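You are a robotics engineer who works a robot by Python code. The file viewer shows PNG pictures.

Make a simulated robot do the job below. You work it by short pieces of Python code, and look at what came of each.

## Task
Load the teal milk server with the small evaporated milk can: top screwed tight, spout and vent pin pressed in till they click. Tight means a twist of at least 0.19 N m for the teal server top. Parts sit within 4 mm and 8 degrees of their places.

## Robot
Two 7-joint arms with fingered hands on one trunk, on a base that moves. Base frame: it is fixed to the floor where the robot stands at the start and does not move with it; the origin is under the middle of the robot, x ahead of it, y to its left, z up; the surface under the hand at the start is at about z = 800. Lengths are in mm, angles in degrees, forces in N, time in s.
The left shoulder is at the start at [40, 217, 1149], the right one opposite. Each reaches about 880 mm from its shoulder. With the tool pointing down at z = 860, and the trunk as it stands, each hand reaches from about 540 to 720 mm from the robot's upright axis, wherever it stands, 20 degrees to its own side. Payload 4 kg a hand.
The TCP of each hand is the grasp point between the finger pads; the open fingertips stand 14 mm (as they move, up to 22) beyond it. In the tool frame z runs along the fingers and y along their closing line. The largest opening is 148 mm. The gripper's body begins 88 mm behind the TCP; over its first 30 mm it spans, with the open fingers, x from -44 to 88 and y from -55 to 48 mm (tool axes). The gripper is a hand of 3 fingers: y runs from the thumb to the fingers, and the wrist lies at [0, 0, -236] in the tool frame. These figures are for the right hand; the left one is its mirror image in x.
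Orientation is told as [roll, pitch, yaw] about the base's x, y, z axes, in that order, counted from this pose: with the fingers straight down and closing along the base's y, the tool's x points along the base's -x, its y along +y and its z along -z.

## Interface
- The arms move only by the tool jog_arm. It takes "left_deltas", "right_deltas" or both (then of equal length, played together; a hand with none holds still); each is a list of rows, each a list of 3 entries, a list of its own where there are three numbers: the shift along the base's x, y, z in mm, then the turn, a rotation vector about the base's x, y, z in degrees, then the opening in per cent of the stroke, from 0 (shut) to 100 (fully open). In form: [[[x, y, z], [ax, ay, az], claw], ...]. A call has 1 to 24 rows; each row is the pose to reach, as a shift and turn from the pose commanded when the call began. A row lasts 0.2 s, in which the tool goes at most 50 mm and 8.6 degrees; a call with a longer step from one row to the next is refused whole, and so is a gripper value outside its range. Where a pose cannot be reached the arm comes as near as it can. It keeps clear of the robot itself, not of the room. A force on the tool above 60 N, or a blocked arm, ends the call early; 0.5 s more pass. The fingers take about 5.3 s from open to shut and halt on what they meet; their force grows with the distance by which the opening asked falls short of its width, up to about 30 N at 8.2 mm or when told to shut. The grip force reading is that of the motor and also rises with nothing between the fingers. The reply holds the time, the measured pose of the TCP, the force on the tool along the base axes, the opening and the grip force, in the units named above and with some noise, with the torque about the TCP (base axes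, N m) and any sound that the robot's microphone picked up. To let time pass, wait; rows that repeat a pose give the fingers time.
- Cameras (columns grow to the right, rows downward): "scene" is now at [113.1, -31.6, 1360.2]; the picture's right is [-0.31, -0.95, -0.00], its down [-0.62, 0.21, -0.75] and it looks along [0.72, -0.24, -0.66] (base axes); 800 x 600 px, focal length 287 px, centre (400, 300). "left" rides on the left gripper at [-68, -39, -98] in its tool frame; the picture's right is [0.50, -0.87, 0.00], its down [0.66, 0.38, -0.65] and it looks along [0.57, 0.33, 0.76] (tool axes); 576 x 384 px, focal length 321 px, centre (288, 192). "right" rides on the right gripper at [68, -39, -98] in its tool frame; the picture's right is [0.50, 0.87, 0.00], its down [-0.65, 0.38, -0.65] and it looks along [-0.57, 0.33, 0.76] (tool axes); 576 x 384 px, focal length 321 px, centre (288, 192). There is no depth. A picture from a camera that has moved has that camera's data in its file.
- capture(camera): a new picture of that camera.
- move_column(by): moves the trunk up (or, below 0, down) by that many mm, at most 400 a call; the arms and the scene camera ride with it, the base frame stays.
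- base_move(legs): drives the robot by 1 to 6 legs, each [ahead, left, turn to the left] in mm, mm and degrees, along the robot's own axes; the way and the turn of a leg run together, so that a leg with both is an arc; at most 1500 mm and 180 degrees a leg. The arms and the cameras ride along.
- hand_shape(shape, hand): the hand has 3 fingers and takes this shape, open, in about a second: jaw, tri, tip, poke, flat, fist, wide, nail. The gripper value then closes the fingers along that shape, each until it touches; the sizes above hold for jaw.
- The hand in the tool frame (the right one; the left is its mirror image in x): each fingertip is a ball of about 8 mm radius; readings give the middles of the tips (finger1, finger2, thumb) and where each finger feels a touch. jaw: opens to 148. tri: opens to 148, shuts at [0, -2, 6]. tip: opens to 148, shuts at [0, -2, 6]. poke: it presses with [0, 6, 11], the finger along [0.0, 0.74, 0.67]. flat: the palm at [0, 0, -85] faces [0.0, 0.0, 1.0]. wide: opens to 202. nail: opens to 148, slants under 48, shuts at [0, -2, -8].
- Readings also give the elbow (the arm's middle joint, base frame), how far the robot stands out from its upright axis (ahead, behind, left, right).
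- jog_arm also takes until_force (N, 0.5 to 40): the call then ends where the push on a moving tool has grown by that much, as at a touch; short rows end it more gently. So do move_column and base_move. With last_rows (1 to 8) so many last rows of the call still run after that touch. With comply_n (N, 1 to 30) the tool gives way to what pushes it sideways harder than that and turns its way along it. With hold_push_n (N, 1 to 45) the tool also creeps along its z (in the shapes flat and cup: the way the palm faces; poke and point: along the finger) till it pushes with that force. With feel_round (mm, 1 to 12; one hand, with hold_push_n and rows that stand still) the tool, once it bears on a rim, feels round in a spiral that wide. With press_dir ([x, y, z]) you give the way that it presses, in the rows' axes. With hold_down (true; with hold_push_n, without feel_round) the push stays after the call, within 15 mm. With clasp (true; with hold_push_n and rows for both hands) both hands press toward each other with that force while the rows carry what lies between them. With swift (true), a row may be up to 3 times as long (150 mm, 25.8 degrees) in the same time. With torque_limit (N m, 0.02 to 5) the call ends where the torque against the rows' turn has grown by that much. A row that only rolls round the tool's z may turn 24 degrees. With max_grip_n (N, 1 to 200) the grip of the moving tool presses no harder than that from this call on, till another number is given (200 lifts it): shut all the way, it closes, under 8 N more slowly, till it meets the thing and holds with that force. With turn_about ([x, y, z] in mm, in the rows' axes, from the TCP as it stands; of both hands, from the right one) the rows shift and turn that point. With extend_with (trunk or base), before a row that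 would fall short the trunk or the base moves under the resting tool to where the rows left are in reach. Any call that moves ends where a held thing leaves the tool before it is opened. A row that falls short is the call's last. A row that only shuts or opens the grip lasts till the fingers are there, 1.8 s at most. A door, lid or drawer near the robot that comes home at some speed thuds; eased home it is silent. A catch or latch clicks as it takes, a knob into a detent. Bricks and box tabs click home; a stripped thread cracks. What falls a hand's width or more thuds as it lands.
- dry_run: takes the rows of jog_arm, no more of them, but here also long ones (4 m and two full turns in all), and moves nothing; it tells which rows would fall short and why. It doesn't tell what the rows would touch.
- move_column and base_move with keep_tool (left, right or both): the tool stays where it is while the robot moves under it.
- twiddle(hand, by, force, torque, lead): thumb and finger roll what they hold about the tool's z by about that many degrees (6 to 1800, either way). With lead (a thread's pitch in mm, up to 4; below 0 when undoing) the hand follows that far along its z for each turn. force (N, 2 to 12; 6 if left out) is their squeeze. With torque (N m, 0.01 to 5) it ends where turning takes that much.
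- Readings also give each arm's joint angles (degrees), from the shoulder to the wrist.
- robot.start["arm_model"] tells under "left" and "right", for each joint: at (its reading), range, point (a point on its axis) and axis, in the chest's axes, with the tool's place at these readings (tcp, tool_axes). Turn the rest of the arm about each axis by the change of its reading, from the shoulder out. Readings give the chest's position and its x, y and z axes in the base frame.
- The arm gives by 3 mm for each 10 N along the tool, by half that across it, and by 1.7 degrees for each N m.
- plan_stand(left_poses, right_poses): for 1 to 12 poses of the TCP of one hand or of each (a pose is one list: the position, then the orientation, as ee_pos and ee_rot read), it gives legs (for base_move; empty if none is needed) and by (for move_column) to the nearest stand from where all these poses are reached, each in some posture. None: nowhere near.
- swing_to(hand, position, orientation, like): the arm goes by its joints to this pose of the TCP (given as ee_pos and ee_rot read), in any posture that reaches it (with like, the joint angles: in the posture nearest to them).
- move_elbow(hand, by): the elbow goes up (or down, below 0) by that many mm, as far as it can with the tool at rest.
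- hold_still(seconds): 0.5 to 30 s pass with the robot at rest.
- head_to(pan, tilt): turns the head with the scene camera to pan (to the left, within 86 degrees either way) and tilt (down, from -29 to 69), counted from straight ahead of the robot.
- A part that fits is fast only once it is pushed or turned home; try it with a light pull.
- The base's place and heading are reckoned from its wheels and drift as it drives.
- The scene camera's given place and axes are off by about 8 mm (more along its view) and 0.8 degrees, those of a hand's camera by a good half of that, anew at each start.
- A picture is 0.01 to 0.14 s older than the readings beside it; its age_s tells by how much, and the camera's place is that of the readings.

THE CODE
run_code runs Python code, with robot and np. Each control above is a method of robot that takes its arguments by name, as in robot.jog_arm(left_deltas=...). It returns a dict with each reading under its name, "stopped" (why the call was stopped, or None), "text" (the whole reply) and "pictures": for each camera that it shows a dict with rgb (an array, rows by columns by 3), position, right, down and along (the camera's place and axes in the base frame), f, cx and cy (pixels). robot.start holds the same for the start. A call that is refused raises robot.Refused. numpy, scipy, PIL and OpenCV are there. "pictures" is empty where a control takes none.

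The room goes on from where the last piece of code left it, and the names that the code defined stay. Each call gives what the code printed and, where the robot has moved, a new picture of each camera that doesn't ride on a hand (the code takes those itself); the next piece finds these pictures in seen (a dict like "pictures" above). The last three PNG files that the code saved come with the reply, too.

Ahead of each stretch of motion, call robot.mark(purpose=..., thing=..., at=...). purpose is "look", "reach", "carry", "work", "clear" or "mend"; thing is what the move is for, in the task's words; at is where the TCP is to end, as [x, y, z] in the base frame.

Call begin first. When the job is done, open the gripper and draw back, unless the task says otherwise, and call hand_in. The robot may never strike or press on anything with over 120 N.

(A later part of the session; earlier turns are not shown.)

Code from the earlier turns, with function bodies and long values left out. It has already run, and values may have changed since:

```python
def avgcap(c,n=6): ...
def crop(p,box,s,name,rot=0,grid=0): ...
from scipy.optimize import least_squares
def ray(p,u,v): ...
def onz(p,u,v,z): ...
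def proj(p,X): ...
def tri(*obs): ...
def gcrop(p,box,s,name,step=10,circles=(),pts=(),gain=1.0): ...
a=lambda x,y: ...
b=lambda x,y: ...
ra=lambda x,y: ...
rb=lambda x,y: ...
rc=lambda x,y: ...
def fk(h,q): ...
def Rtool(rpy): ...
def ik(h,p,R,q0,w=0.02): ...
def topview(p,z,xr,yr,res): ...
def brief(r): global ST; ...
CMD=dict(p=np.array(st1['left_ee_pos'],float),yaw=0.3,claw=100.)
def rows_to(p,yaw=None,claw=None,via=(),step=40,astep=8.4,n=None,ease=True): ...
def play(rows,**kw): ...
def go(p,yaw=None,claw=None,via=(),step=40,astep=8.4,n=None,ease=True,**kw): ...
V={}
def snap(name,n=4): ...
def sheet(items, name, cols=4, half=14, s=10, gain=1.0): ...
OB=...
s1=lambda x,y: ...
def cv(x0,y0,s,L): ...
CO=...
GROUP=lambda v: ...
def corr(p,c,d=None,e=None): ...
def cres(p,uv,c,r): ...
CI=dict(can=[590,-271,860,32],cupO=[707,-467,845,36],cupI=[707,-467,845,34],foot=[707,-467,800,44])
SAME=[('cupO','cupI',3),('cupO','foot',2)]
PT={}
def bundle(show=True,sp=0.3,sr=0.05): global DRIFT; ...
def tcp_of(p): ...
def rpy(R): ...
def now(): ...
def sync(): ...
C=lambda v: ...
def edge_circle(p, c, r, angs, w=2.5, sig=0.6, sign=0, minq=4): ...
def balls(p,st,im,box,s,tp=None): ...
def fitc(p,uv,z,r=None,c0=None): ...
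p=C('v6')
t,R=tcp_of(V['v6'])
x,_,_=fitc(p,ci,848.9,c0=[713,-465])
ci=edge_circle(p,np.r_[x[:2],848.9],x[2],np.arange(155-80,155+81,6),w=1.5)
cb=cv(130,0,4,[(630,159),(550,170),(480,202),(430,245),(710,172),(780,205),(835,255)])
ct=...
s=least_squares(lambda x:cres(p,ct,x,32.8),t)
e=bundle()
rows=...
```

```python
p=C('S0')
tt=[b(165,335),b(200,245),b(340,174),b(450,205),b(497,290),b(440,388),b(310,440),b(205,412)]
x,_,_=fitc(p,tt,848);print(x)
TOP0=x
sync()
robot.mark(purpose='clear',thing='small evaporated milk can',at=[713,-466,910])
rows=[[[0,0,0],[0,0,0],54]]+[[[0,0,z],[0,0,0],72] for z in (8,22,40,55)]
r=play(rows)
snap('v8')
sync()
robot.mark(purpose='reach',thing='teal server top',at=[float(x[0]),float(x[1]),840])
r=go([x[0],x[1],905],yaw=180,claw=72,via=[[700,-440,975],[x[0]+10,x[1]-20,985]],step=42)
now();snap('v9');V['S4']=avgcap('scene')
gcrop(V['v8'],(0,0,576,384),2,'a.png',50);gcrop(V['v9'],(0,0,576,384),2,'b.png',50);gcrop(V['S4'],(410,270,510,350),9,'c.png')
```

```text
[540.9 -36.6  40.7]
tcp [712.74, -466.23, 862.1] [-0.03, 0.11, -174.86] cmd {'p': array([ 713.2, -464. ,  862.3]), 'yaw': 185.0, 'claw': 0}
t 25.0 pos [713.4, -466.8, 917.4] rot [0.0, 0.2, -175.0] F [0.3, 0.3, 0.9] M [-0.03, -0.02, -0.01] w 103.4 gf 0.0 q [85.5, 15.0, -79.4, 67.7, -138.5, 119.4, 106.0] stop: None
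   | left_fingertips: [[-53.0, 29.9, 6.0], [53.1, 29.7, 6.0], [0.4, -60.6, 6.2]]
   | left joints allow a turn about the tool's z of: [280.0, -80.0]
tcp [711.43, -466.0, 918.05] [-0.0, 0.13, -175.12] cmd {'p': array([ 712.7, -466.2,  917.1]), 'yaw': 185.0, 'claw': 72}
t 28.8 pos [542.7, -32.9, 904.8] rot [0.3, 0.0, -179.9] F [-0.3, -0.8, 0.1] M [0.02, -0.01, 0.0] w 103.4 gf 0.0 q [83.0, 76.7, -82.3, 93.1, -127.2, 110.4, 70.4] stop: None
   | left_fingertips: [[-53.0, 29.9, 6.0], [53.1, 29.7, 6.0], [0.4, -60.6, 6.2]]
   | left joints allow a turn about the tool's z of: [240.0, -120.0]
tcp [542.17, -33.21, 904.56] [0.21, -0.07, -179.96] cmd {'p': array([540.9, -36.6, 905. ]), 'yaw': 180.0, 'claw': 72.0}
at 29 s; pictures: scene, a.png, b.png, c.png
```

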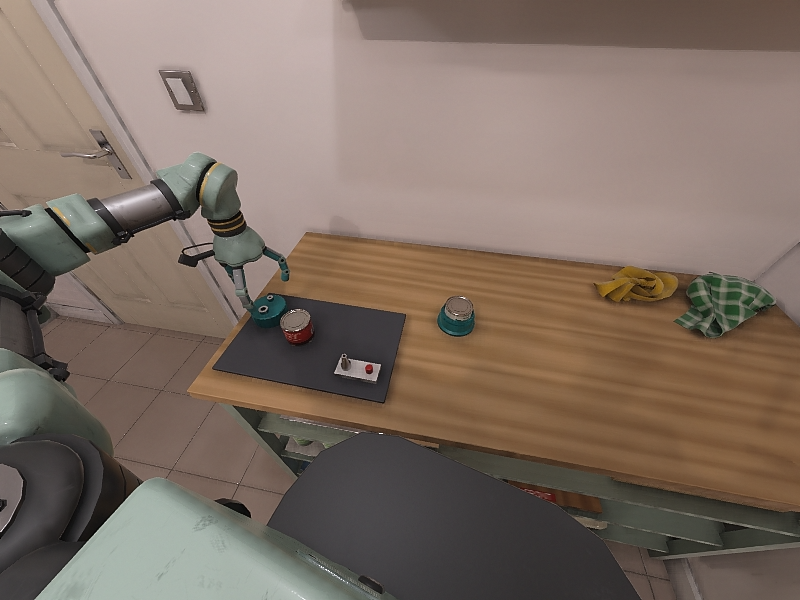

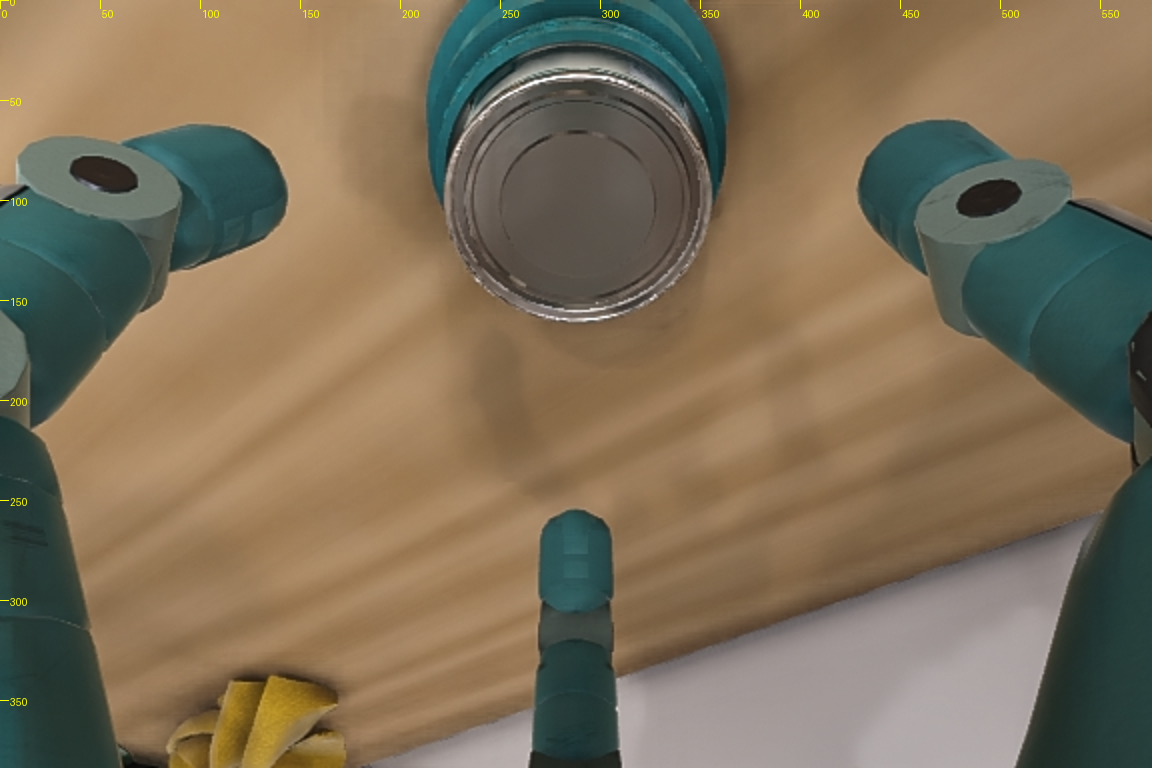

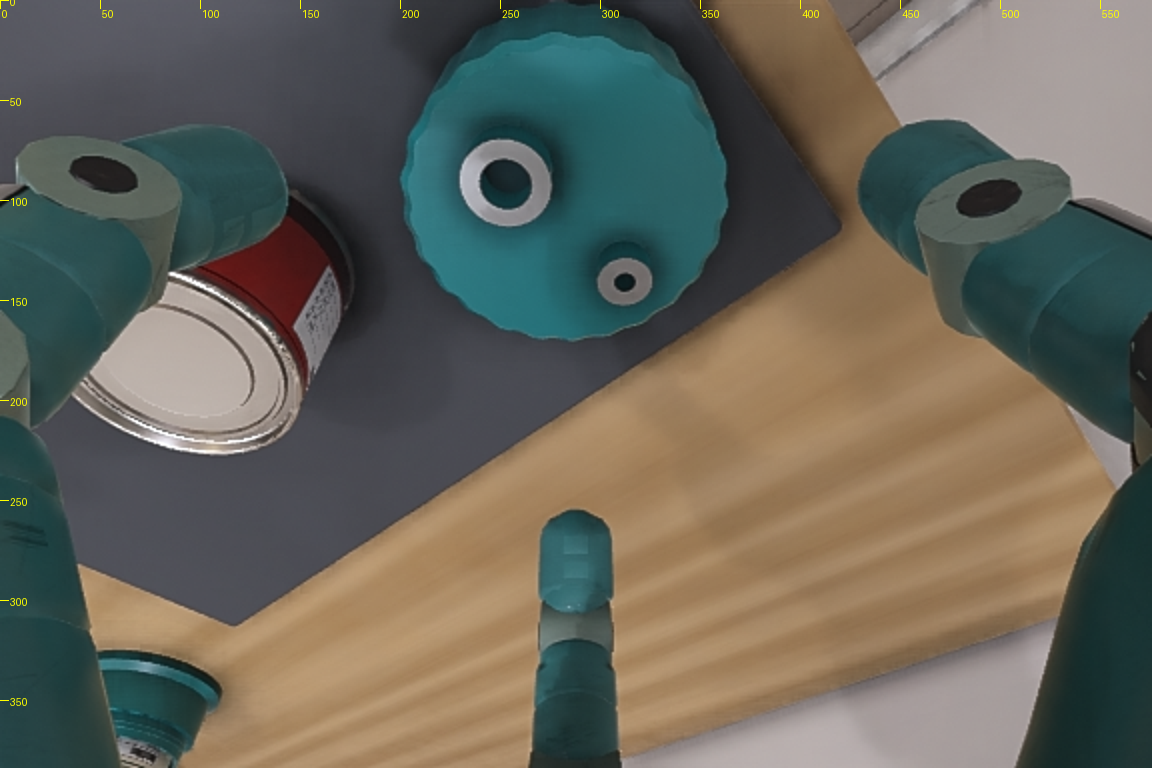

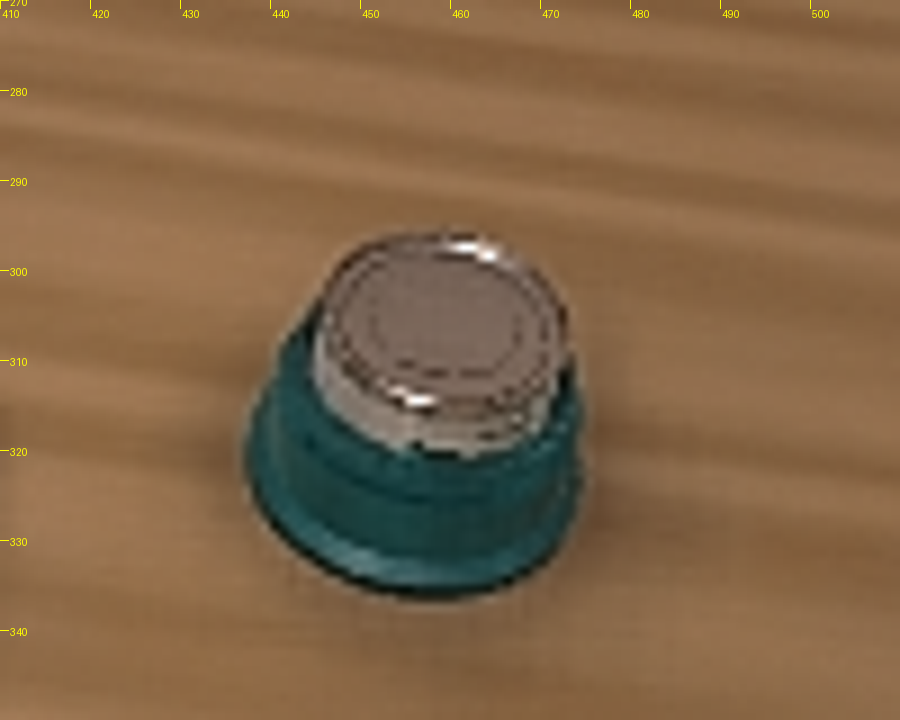

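```python
OB['v9','matFR']=(117.5,313.7);OB['v9','matFL']=(422,115.5);OB['S0','matFL']=b(72,258)
OB['v9','bigh']=(253,92.4);OB['v9','smallh']=(312.5,141.3)
p=C('v9')
sheet([(V['v9'],*OB['v9',k],k) for k in ['matFR','matFL','bigh','smallh']]+[(V['S2'],*proj(C('S2'),PT[k]),k) for k in ['matFR','matNL','bigh','smallh']],'a.png',cols=4,half=16)
tt9=cv(0,0,2,[(402,180),(425,258),(480,313),(570,340),(660,310),(715,245),(727,185),(700,100),(640,50),(560,32),(480,58),(425,108)])
x,_,_=fitc(p,tt9,848);print(x)
tt9=edge_circle(p,np.r_[x[:2],848],x[2],np.arange(0,360,3),w=2.5)
print(fitc(p,tt9,848))
CO['v9','top']=tt9;CO['S0','top']=tt;CI['top']=[541,-37,848,41]
CO['R0','top']=[ra(58,215),ra(100,145),ra(190,95),ra(340,100),ra(386,150),ra(190,288),ra(100,274),ra(300,252)]
e=bundle()
p=C('v9');c=CI['top']
gcrop(p,(190,0,380,180),6,'b.png',circles=[(c[:3],c[3]),(np.r_[c[:2],811],c[3])],gain=1.4)
```

```text
[541.2 -35.4  40. ]
(array([541.5, -35.7,  40.1]), 0.81, 118)
R0 matFR [-0.6  0.9]
v4 matFR [-0.8  0. ]
R0 can [ 0.2  1.5  0.  -0. ]
v3 foot [ 0.9  0.5 -1.1 -2.2  0.4 -1.  -0.9]
v4 can [-0.4  1.8  0.6  0.1 -1.2 -0.4 -0.   0.6 -0.1  0.1 -0.1  0.1]
v4 foot [ 1.  -0.5 -1.6  0.6 -1.1]
rms 0.7233173087210567
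S [-3.1, -2.7, 3.81, 0.11, 0.07, -0.97] [2.42, 2.82, 2.2, 0.21, 0.21, 0.14]
R [-0.0, 0.11, -3.47, -0.14, 0.17, -0.13] [1.49, 1.98, 2.24, 0.2, 0.16, 0.14]
L [0.25, 1.01, 7.5, -0.09, -0.03, 0.24] [0.54, 1.78, 2.03, 0.09, 0.09, 0.08]
drift [-1.5 -3.1  0.2]
bigh [525.8 -42.2 855.1] [0.5 0.5 2.7]
matFL [610.6  28.7 805.4] [5.  1.1 7.8]
matFR [ 682.9 -342.7  810.2] [0.6 0.6 2.8]
matNL [372.7 -20.6 810.1] [0.8 0.9 2.8]
matNR [ 448.9 -391.   810.5] [0.4 0.4 2.7]
pintop [ 493.5 -336.7  837.3] [0.4 0.4 2.7]
redtop [ 519.  -142.   867.6] [0.9 0.9 2.8]
smallh [563.  -30.5 855.2] [0.7 0.5 2.8]
spouttop [ 482.9 -287.6  864. ] [0.4 0.4 2.6]
tr1 [ 477.5 -360.8  823.6] [0.4 0.4 2.7]
tr2 [ 517.1 -352.4  824.1] [0.3 0.4 2.7]
tr3 [ 458.7 -271.9  824. ] [0.5 0.7 2.8]
tr4 [ 498.7 -263.6  823.4] [0.6 0.9 2.8]
can [ 591.1 -270.5  868.    32.7] [0.4 0.4 2.7 0.1]
canB [ 591.1 -270.5  813.7   32.9] [0.4 0.4 2.8 0.4]
cupI [ 712.9 -465.4  849.4   34.4] [0.4 0.4 2.7 0.2]
cupO [ 712.8 -465.4  849.3   36.9] [0.4 0.4 2.7 0.1]
floor [ 712.9 -465.4  808.6   33.6] [0.4 0.4 2.8 0.4]
foot [ 712.7 -465.4  804.7   45.6] [0.4 0.4 2.8 0.4]
top [542.7 -36.5 844.7  40.8] [0.5 0.5 2.7 0.2]
at 29 s; pictures: a.png, b.png
```

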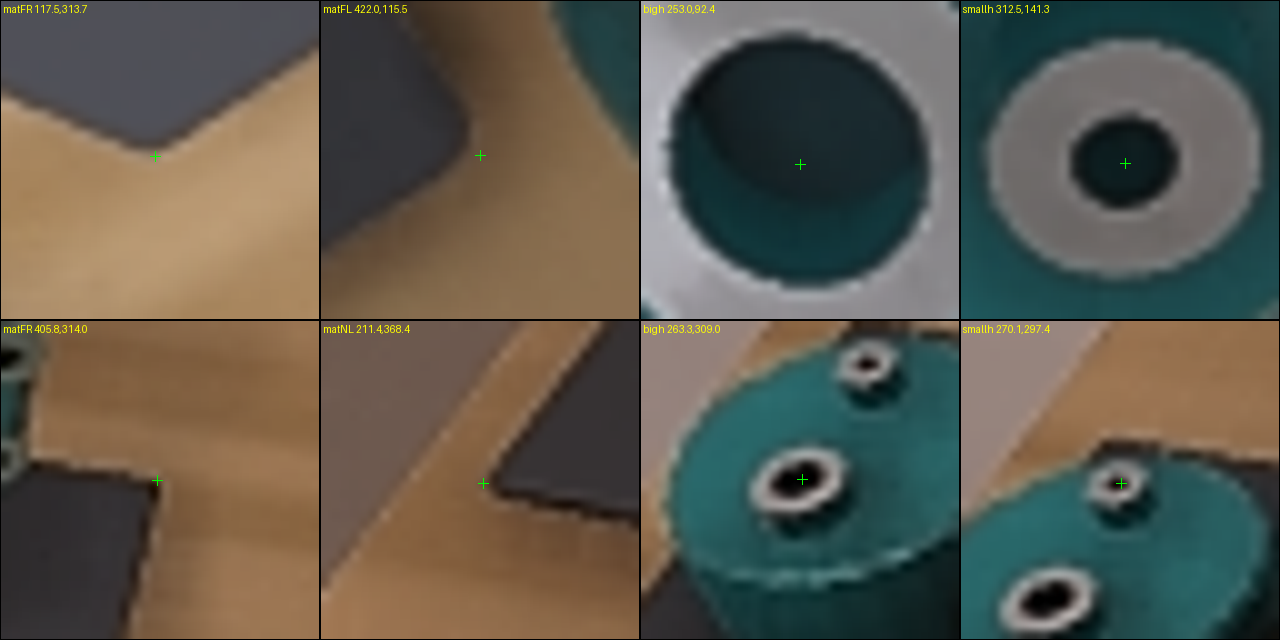

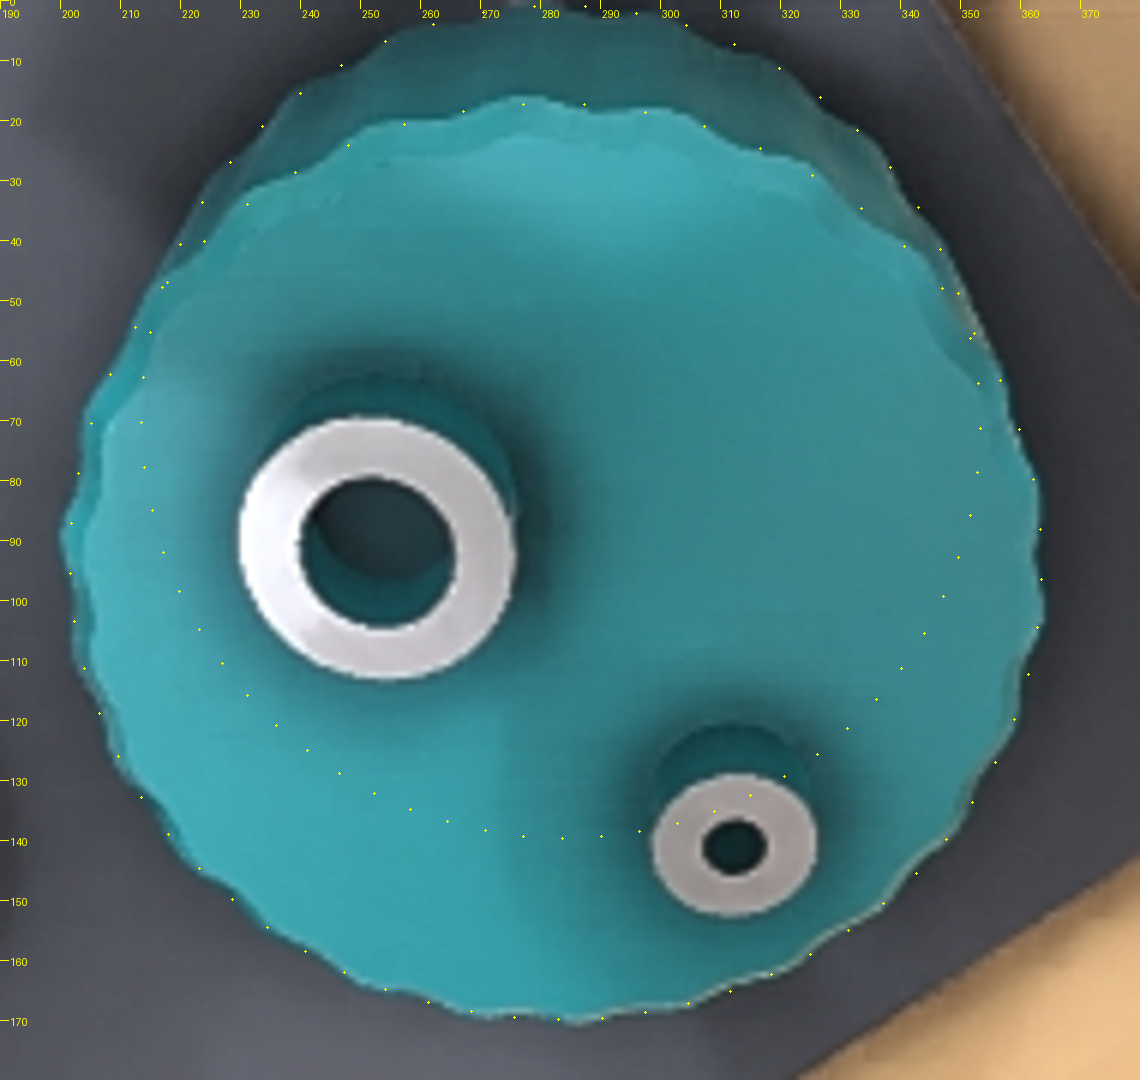

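```python
sync()
robot.mark(purpose='reach',thing='teal server top',at=[542.7,-36.5,837])
r=go([542.7,-36.5,837],via=[[542.7,-36.5,880]],claw=65,step=16)
p,_=now()
print(np.array([542.7,-36.5,837])-p)
if np.abs(np.array([542.7,-36.5,837])-p).max()<2.5 and not r['stopped']:
    r=go(CMD['p'],claw=0,n=1,max_grip_n=25)
now();snap('v10')
gcrop(V['v10'],(0,0,576,384),2,'b.png',50)
```

```text
tcp [542.17, -33.21, 904.56] [0.21, -0.07, -179.96] cmd {'p': array([540.9, -36.6, 905. ]), 'yaw': 180.0, 'claw': 72.0}
t 30.5 pos [542.7, -38.5, 836.6] rot [0.3, 0.0, -179.9] F [0.9, -0.5, 0.2] M [0.0, -0.04, 0.02] w 95.5 gf 0.1 q [73.0, 75.5, -82.3, 92.3, -124.1, 97.4, 77.0] stop: None
   | left_fingertips: [[-47.4, 27.9, 5.9], [48.1, 26.7, 6.5], [-0.4, -55.6, 5.2]]
   | left joints allow a turn about the tool's z of: [250.0, -100.0]
tcp [543.76, -38.22, 836.35] [0.12, -0.02, -179.93] cmd {'p': array([542.7, -36.5, 837. ]), 'yaw': 180.0, 'claw': 65.0}
[-1.1  1.7  0.6]
t 31.8 pos [542.5, -38.4, 836.6] rot [0.3, 0.0, -179.9] F [-0.5, -0.2, -1.1] M [-0.01, 0.0, 0.0] w 75.4 gf 25.0 q [73.0, 75.5, -82.3, 92.4, -124.1, 97.4, 77.1] stop: None
   | left_mean force: [-0.04, 0.06, -0.18]
   | left_fingertips: [[-40.2, 21.5, 6.6], [38.1, 23.1, 5.7], [0.1, -46.0, 6.6]]
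   | left_touch: [[-35.6, 18.9, 6.4], [35.0, 21.0, 5.9], [0.6, -41.7, 5.8]]
   | left joints allow a turn about the tool's z of: [250.0, -100.0]
tcp [543.5, -38.09, 836.37] [0.12, -0.01, -179.9] cmd {'p': array([542.7, -36.5, 837. ]), 'yaw': 180.0, 'claw': 0.0}
at 32 s; pictures: scene, b.png
```

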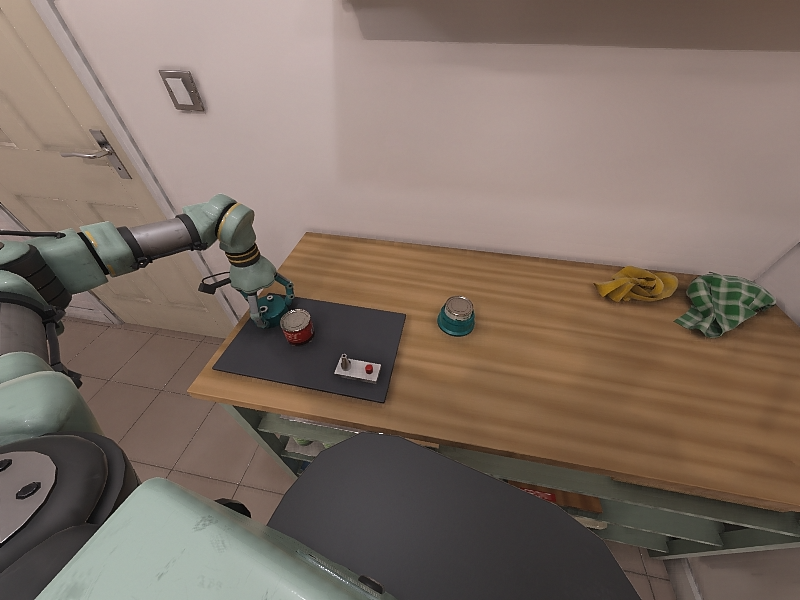

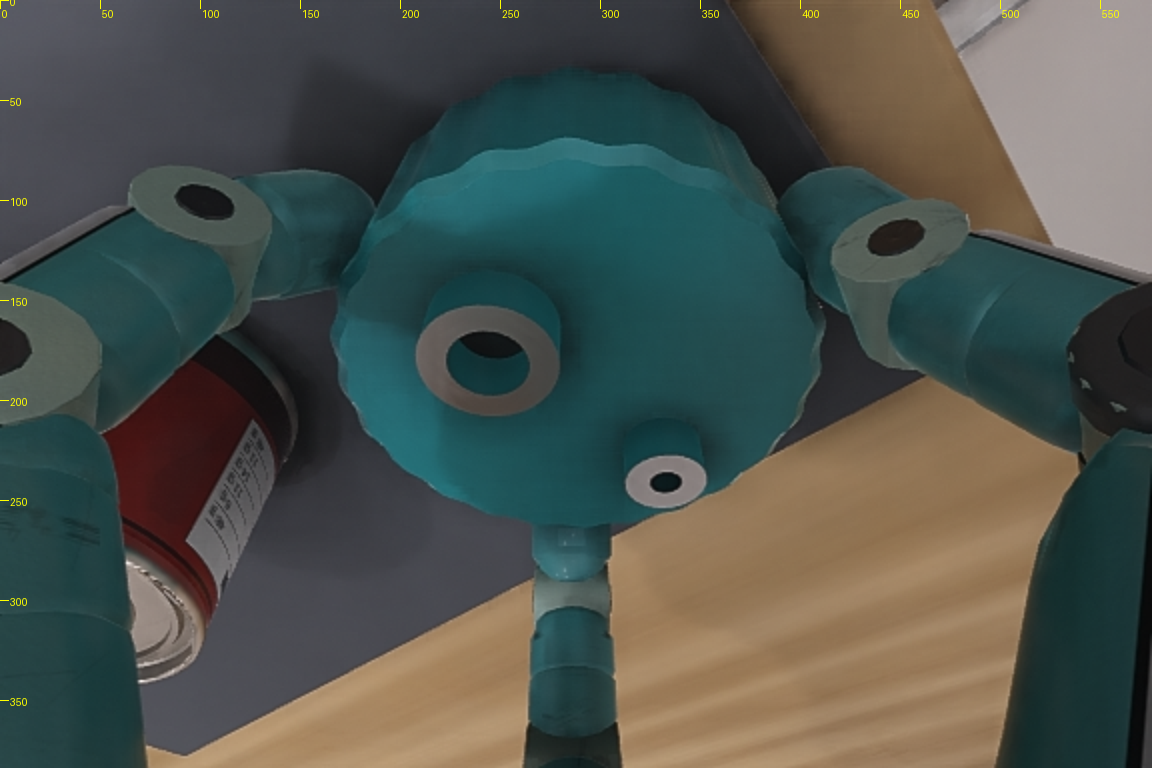

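```python
sync()
robot.mark(purpose='carry',thing='teal server top',at=[712.8,-465.4,872])
x,y,_=CMD['p']
rows=rows_to([712.8,-465.0,903],yaw=238,via=[[x,y,960],[x,y,975],[700,-440,960]],step=34)
print(np.array([r[0]+[r[1][2]] for r in rows]))
r=play(rows)
now();snap('v11');V['S5']=avgcap('scene')
p=C('v11');t,R=tcp_of(V['v11'])
gcrop(p,(130,0,450,280),4,'b.png',50,circles=[(CI[k][:3],CI[k][3]) for k in ['cupO','cupI']]+[(t+R@[0,0,-8.4],40.8),(t+R@[0,0,26],40.8)],gain=1.3);gcrop(C('S5'),(410,260,510,350),9,'c.png')
```

```text
tcp [543.5, -38.09, 836.37] [0.12, -0.01, -179.9] cmd {'p': array([542.7, -36.5, 837. ]), 'yaw': 180.0, 'claw': 0.0}
[[   0.    -0.1   16.1    1.7]
 [   0.8   -2.1   48.1    5.1]
 [   4.9  -12.6   77.9    8.5]
 [  13.8  -35.3   98.3   11.9]
 [  24.8  -63.4  109.1   15.3]
 [  36.2  -92.8  114.8   18.8]
 [  47.9 -122.6  117.7   22.2]
 [  59.6 -152.5  118.8   25.6]
 [  71.4 -182.3  118.6   29. ]
 [  83.1 -212.2  117.4   32.4]
 [  94.8 -242.   115.4   35.8]
 [ 106.6 -271.8  112.5   39.2]
 [ 118.3 -301.4  108.7   42.6]
 [ 130.1 -331.   104.    46.1]
 [ 141.8 -360.2   98.    49.5]
 [ 153.4 -389.1   89.9   52.9]
 [ 164.6 -416.4   77.6   56.3]
 [ 169.3 -426.9   66.6   58. ]]
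t 36.3 pos [715.0, -466.6, 902.6] rot [0.2, -0.1, -122.1] F [0.6, 0.3, 0.2] M [-0.03, 0.01, 0.0] w 74.9 gf 24.8 q [80.6, 14.0, -72.5, 67.2, -148.1, 124.2, 154.7] stop: None
   | left_fingertips: [[-38.7, 22.3, 5.5], [38.1, 23.7, 4.7], [-0.4, -46.2, 5.0]]
   | left_touch: [[-35.8, 19.6, 5.4], [32.9, 21.0, 4.6], [0.8, -42.1, 5.1]]
   | left joints allow a turn about the tool's z of: [340.0, -20.0]
tcp [714.11, -466.41, 902.32] [0.16, 0.01, -122.0] cmd {'p': array([ 712.8, -465. ,  903. ]), 'yaw': 238.0, 'claw': 0.0}
at 36 s; pictures: scene, b.png, c.png
```

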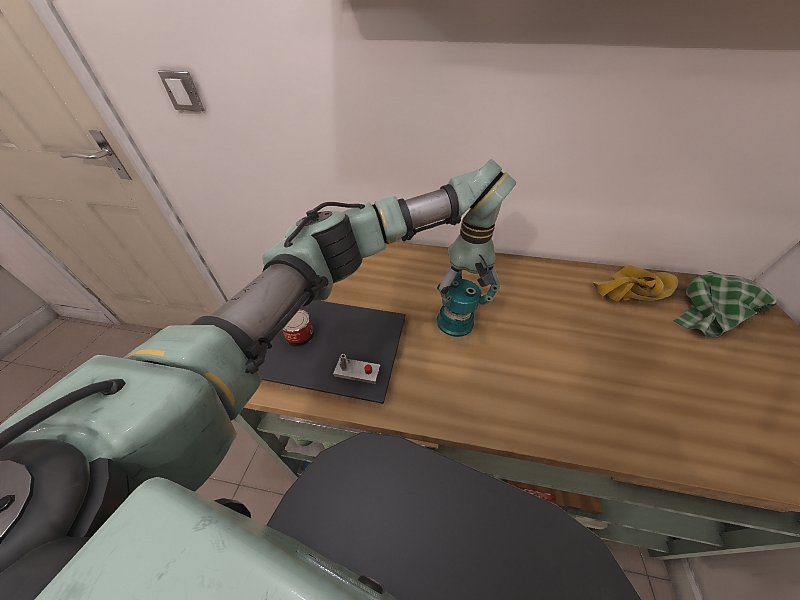

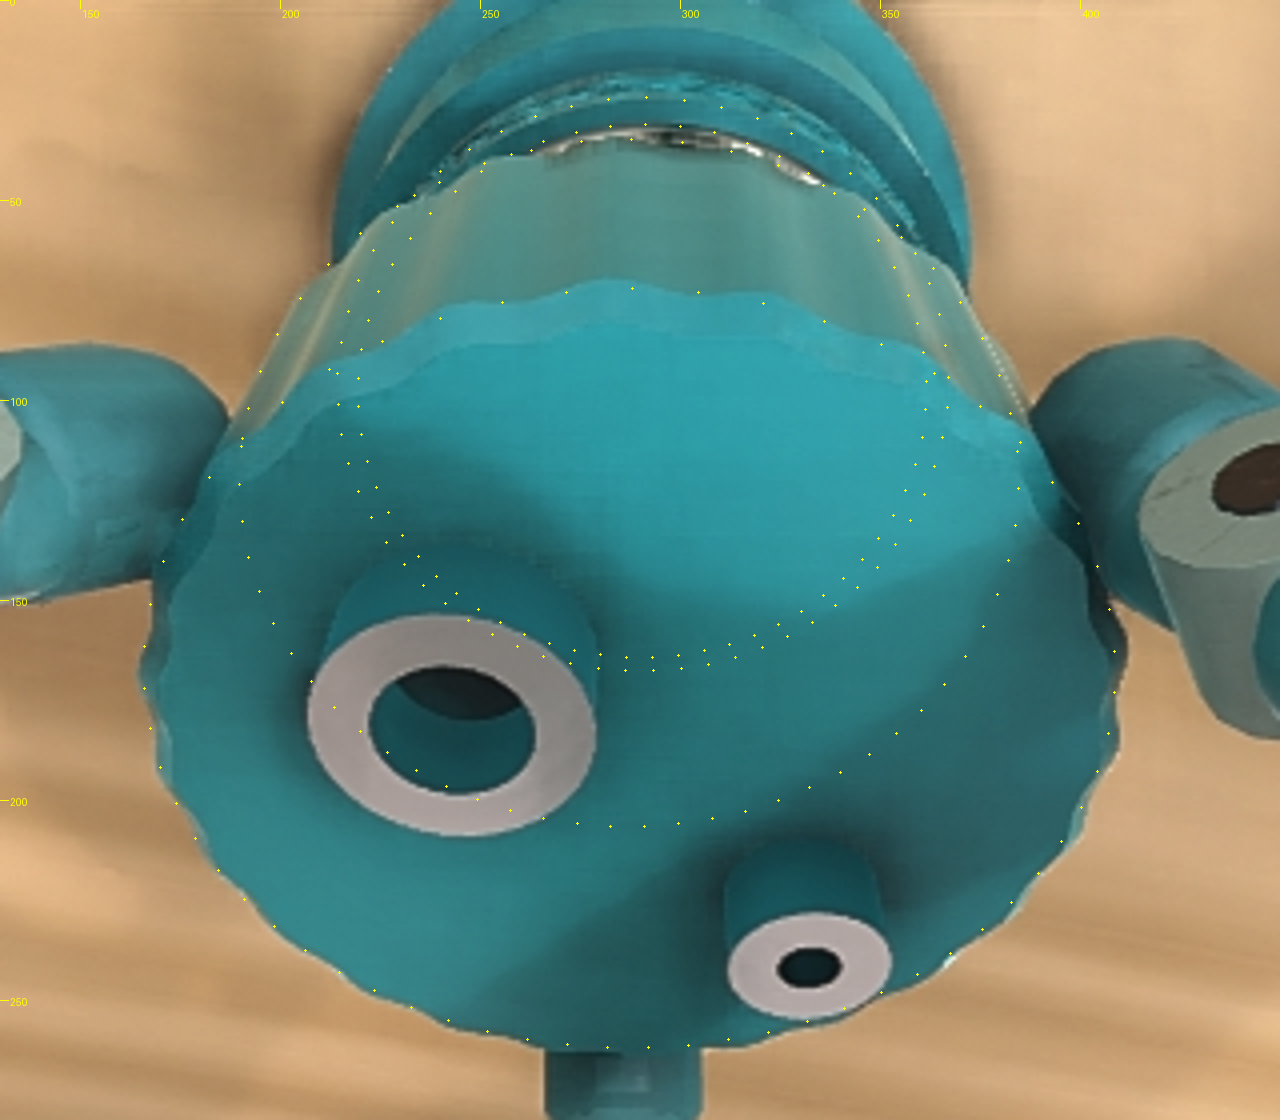

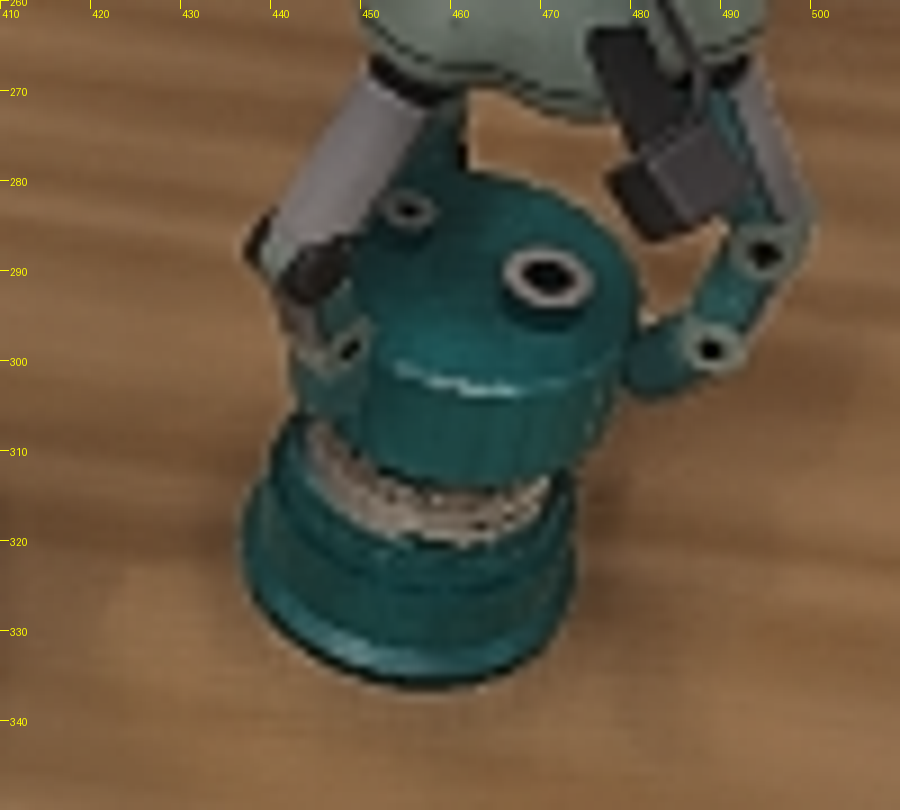

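```python
CI['footT']=np.array([712.8,-465.4,807.5,45.6]);SAME.append(('cupO','footT',2))
def camaz(v):
    d=C(v)['position'][:2]-CI['cupO'][:2];return np.degrees(np.arctan2(d[1],d[0]))
for v,rg in [('v6',(40,100)),('v7',(40,85)),('v8',(40,100)),('v11',(40,80))]:
    az=camaz(v);an=np.r_[az+np.arange(*rg,4),az-np.arange(*rg,4)]
    uv=edge_circle(C(v),CI['footT'][:3],CI['footT'][3],an,w=4,sign=1)
    print(v,fitc(C(v),uv,807.5,c0=[713,-465]),fitc(C(v),uv,807.5,45.6,c0=[713,-465]))
    CO[v,'footT']=uv
for v in ['v10','v11']:
    p=C(v);t,R=tcp_of(V[v]);c=t+R@[0,0,-8.4];az=np.degrees(np.arctan2(*(p['position']-t)[1::-1]))
    uv=edge_circle(p,c,40.8,az+np.r_[-45:45:2,80:165:2,195:280:2],w=4)
    s=least_squares(lambda x:cres(p,uv,x,40.8),c,loss='soft_l1');print(v,'top',s.x,s.x-t)
e=bundle();print({k:np.round(v,2).tolist() for k,v in e.items() if k in('v6','v7','v8','v11')})
```

```text
v6 (array([ 713.6, -466.1,   46.5]), 1.22, 21) (array([ 712.4, -465.9]), 1.58, 21)
v7 (array([ 713.6, -467. ,   46.4]), 0.92, 14) (array([ 712.5, -466.7]), 1.19, 14)
v8 (array([ 712.2, -465.5,   46.5]), 1.13, 23) (array([ 710.8, -465.1]), 1.44, 23)
v11 (array([ 712.7, -464.4,   46.3]), 1.92, 18) (array([ 711.6, -465.1]), 1.91, 18)
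v10 top [543.2 -37.3 845.4] [-0.3  0.8  9.1]
v11 top [ 713.6 -466.3  911.3] [-0.6  0.1  9. ]
R0 matFR [-0.6  0.9]
v4 matFR [-0.8  0. ]
R0 can [ 0.2  1.6  0.  -0.1]
v3 foot [ 0.9  0.5 -1.1 -2.2  0.4 -1.  -0.8]
v4 can [-0.4  1.7  0.6  0.1 -1.1 -0.4 -0.   0.6 -0.2  0.1 -0.1  0.2]
v4 foot [ 1.  -0.5 -1.6  0.6 -1.1]
v6 footT [ 0.3 -0.1  0.1  0.3  0.   0.1 -0.2 -0.3 -0.1 -0.2 -0.2 -0.5  0.1  0.9
  0.8 -2.8 -1.8 -1.1  0.1  0.9  1.7]
v7 footT [-0.  -0.2 -0.6 -0.2  0.2  0.2 -0.2  0.2  0.4  0.2 -0.2 -1.1  1.7 -2.3]
v8 footT [ 0.2  0.2  0.2  0.2  0.2  0.2  0.  -0.2 -0.1  0.1 -0.  -0.1 -0.1  0.6
  0.6  0.4  0.8 -2.5 -1.5 -0.6  0.3  0.9  1.7]
v11 footT [-0.9  1.4  1.6 -1.9 -1.5  2.4  3.  -1.3 -1.1 -0.4 -0.4 -0.3  0.2  0.3
  0.5  0.7  0.6 -3.4]
rms 1.0244252992325598
S [-3.74, -2.46, 3.79, 0.12, 0.13, -0.97] [2.43, 2.81, 2.18, 0.21, 0.21, 0.14]
R [0.27, 0.15, -3.65, -0.14, 0.16, -0.13] [1.46, 1.97, 2.22, 0.2, 0.16, 0.14]
L [0.16, 0.78, 7.5, -0.18, -0.06, 0.32] [0.46, 1.77, 2.02, 0.08, 0.08, 0.07]
drift [-1.4 -3.   0.2]
bigh [525.8 -42.3 855.2] [0.5 0.5 2.7]
matFL [611.   28.5 805.2] [5.1 1.1 7.8]
matFR [ 682.5 -342.8  810.6] [0.6 0.6 2.8]
matNL [372.7 -20.4 810.5] [0.8 0.9 2.8]
matNR [ 448.7 -390.9  810.7] [0.4 0.4 2.7]
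pintop [ 493.3 -336.7  837.4] [0.4 0.4 2.7]
redtop [ 518.9 -142.   867.7] [0.9 0.9 2.8]
smallh [563.  -30.6 855.3] [0.7 0.5 2.8]
spouttop [ 482.8 -287.5  864.1] [0.4 0.4 2.6]
tr1 [ 477.3 -360.7  823.8] [0.3 0.4 2.7]
tr2 [ 516.9 -352.4  824.2] [0.3 0.4 2.7]
tr3 [ 458.5 -271.9  824.2] [0.5 0.6 2.7]
tr4 [ 498.6 -263.6  823.6] [0.6 0.9 2.8]
can [ 590.9 -270.6  868.1   32.7] [0.3 0.3 2.7 0.1]
canB [ 590.9 -270.6  813.6   32.8] [0.3 0.3 2.8 0.4]
cupI [ 712.3 -465.5  849.9   34.3] [0.3 0.3 2.7 0.1]
cupO [ 712.2 -465.5  849.8   36.8] [0.3 0.3 2.7 0.1]
floor [ 712.2 -465.5  809.2   33.5] [0.3 0.3 2.8 0.4]
foot [ 712.1 -465.5  805.1   45.5] [0.3 0.3 2.8 0.4]
footT [ 712.2 -465.5  810.5   45.7] [0.3 0.3 2.9 0.2]
top [542.7 -36.6 844.8  40.8] [0.5 0.5 2.7 0.2]
{'v11': [-0.35, 0.0, -0.03, -0.0, -0.03, -0.01], 'v6': [-0.03, -0.38, 0.08, 0.02, -0.0, -0.0], 'v7': [0.46, -0.36, -0.41, 0.03, 0.03, 0.01], 'v8': [0.15, 0.46, 0.55, -0.06, 0.01, 0.01]}
at 36 s; pictures: none, as the robot has not moved
```

```python
for v in ['v6','v7','v8','v11']: CO.pop((v,'footT'))
SAME.pop()
sync()
rows=[[[-1.0,0.7,-5],[0,0,0],0]]+[[[-1.3,0.9,-z],[0,0,0],0] for z in (10,15,20,24,27,29,31,33,35,37,39,41)]
r=play(rows,until_force=5)
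now();snap('v12');V['S6']=avgcap('scene')
gcrop(V['v12'],(130,0,450,280),3,'b.png',50,gain=1.3);gcrop(C('S6'),(410,260,510,350),9,'c.png',gain=1.3)
```

```text
tcp [714.11, -466.41, 902.32] [0.16, 0.01, -122.0] cmd {'p': array([ 712.8, -465. ,  903. ]), 'yaw': 238.0, 'claw': 0.0}
t 39.2 pos [711.3, -464.7, 872.3] rot [0.4, 0.1, -122.0] F [0.3, -0.1, 1.9] M [0.03, -0.08, -0.01] w 75.3 gf 24.7 q [77.2, 14.4, -72.2, 68.1, -149.2, 121.2, 156.5] stop: stopped in row 12 (left hand): the force on the tool changed by as much as was asked; the commanded pose now lies on the row's line, as far along as the tool got
   | left_fingertips: [[-40.1, 22.2, 4.6], [38.1, 23.7, 4.7], [0.5, -46.8, 5.3]]
   | left_touch: [[-36.4, 19.2, 5.7], [34.0, 20.7, 5.5], [1.0, -42.6, 5.1]]
   | left joints allow a turn about the tool's z of: [340.0, -20.0]
   | stopped in row 12 (left hand): the force on the tool changed by as much as was asked; the commanded pose now lies on the row's line, as far along as the tool got
tcp [712.34, -466.22, 871.16] [0.3, 0.21, -122.06] cmd {'p': array([ 711.3, -464.7,  872.3]), 'yaw': 238.0, 'claw': 0}
at 39 s; pictures: scene, b.png, c.png
```

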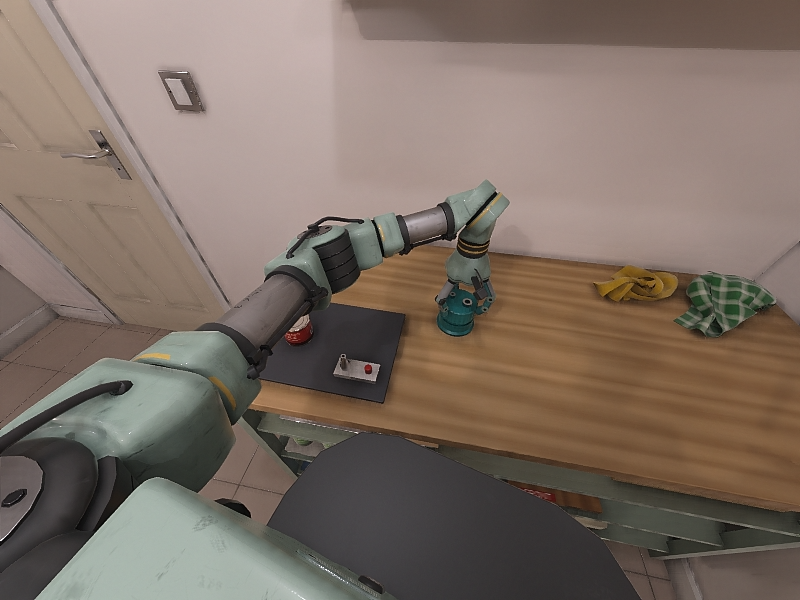

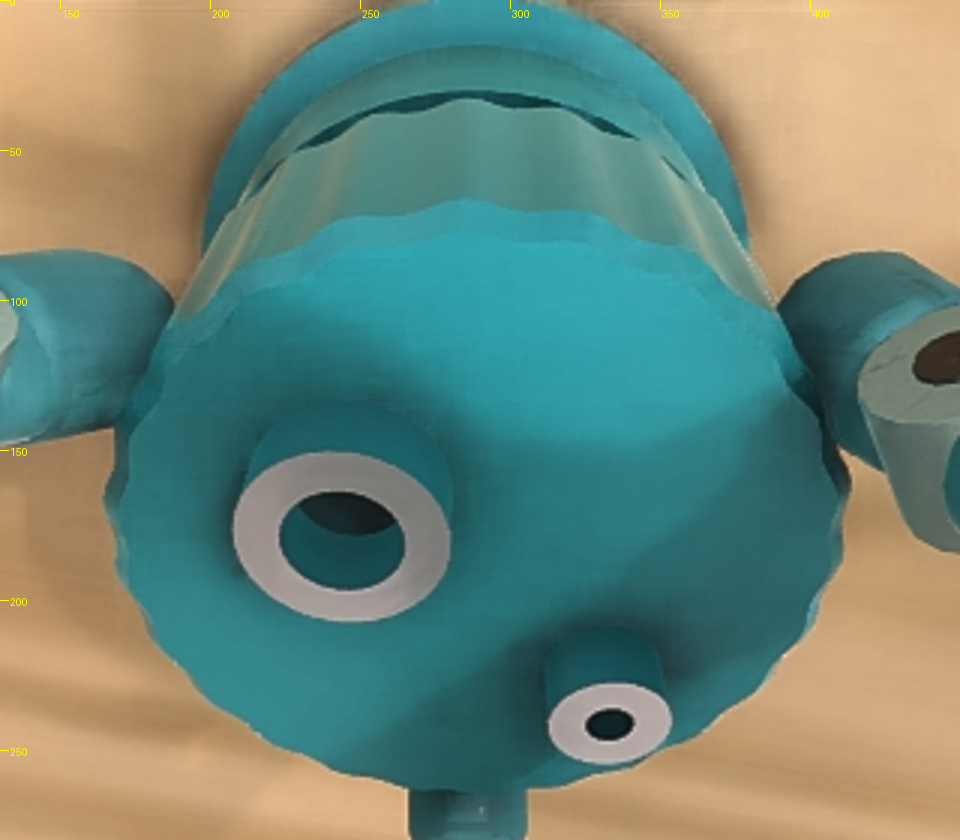

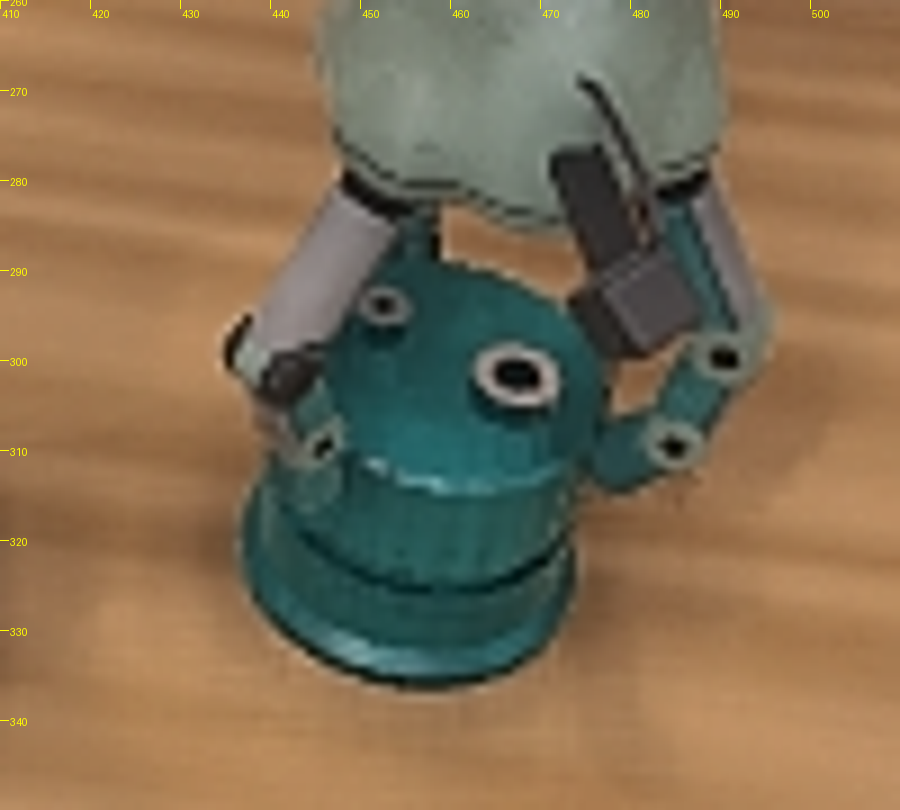

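```python
sync()
robot.mark(purpose='work',thing='teal server top',at=[712.4,-465.8,865])
def turn(deg,per,**kw):
    n=int(np.ceil(abs(deg)/per));rows=[[[0,0,0],[0,0,round(deg*(i+1)/n,2)],CMD['claw']] for i in range(n)]
    return play(rows,**kw)
def meas_top(v,zrel=-9):
    p=C(v);t,R=tcp_of(V[v]);c=t+R@[0,0,zrel];az=np.degrees(np.arctan2(*(p['position']-t)[1::-1]))
    for w in (7,3):
        uv=edge_circle(p,c,40.8,az+np.r_[-45:45:2,80:165:2,195:280:2],w=w)
        s=least_squares(lambda x:cres(p,uv,x,40.8),c,loss='soft_l1');c=s.x
    print(v,'top',np.round(s.x,2).tolist(),s.x-t,np.sqrt(np.mean(s.fun**2)).round(1));return s.x
meas_top('v12')
r=turn(-168,14,hold_push_n=6,torque_limit=0.15)
now();snap('v13');V['S7']=avgcap('scene');meas_top('v13')
gcrop(V['v13'],(130,0,450,280),3,'b.png',50,gain=1.3);gcrop(C('S7'),(410,260,510,350),9,'c.png',gain=1.3)
```

```text
tcp [712.34, -466.22, 871.16] [0.3, 0.21, -122.06] cmd {'p': array([ 711.3, -464.7,  872.3]), 'yaw': 238.0, 'claw': 0}
v12 top [710.63, -466.58, 881.05] [-1.7 -0.4  9.9] 1.3
t 42.3 pos [710.2, -464.6, 864.7] rot [0.0, -0.1, 70.2] F [-1.3, 2.0, 5.1] M [0.04, 0.01, 0.03] w 74.9 gf 24.8 q [88.8, 15.2, -97.1, 67.4, -118.9, 99.3, 1.6] stop: None
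   | left_fingertips: [[-40.1, 22.2, 4.6], [38.4, 22.2, 5.1], [0.0, -46.2, 4.5]]
   | left_touch: [[-36.2, 19.2, 5.2], [34.4, 20.3, 4.3], [0.0, -42.0, 5.2]]
   | left joints allow a turn about the tool's z of: [170.0, -190.0]
tcp [711.53, -464.69, 863.79] [-0.08, -0.22, 70.15] cmd {'p': array([ 710.2, -464.6,  864.7]), 'yaw': 70.2, 'claw': 0}
v13 top [712.46, -464.54, 873.26] [0.9 0.1 9.5] 0.9
at 42 s; pictures: scene, b.png, c.png
```

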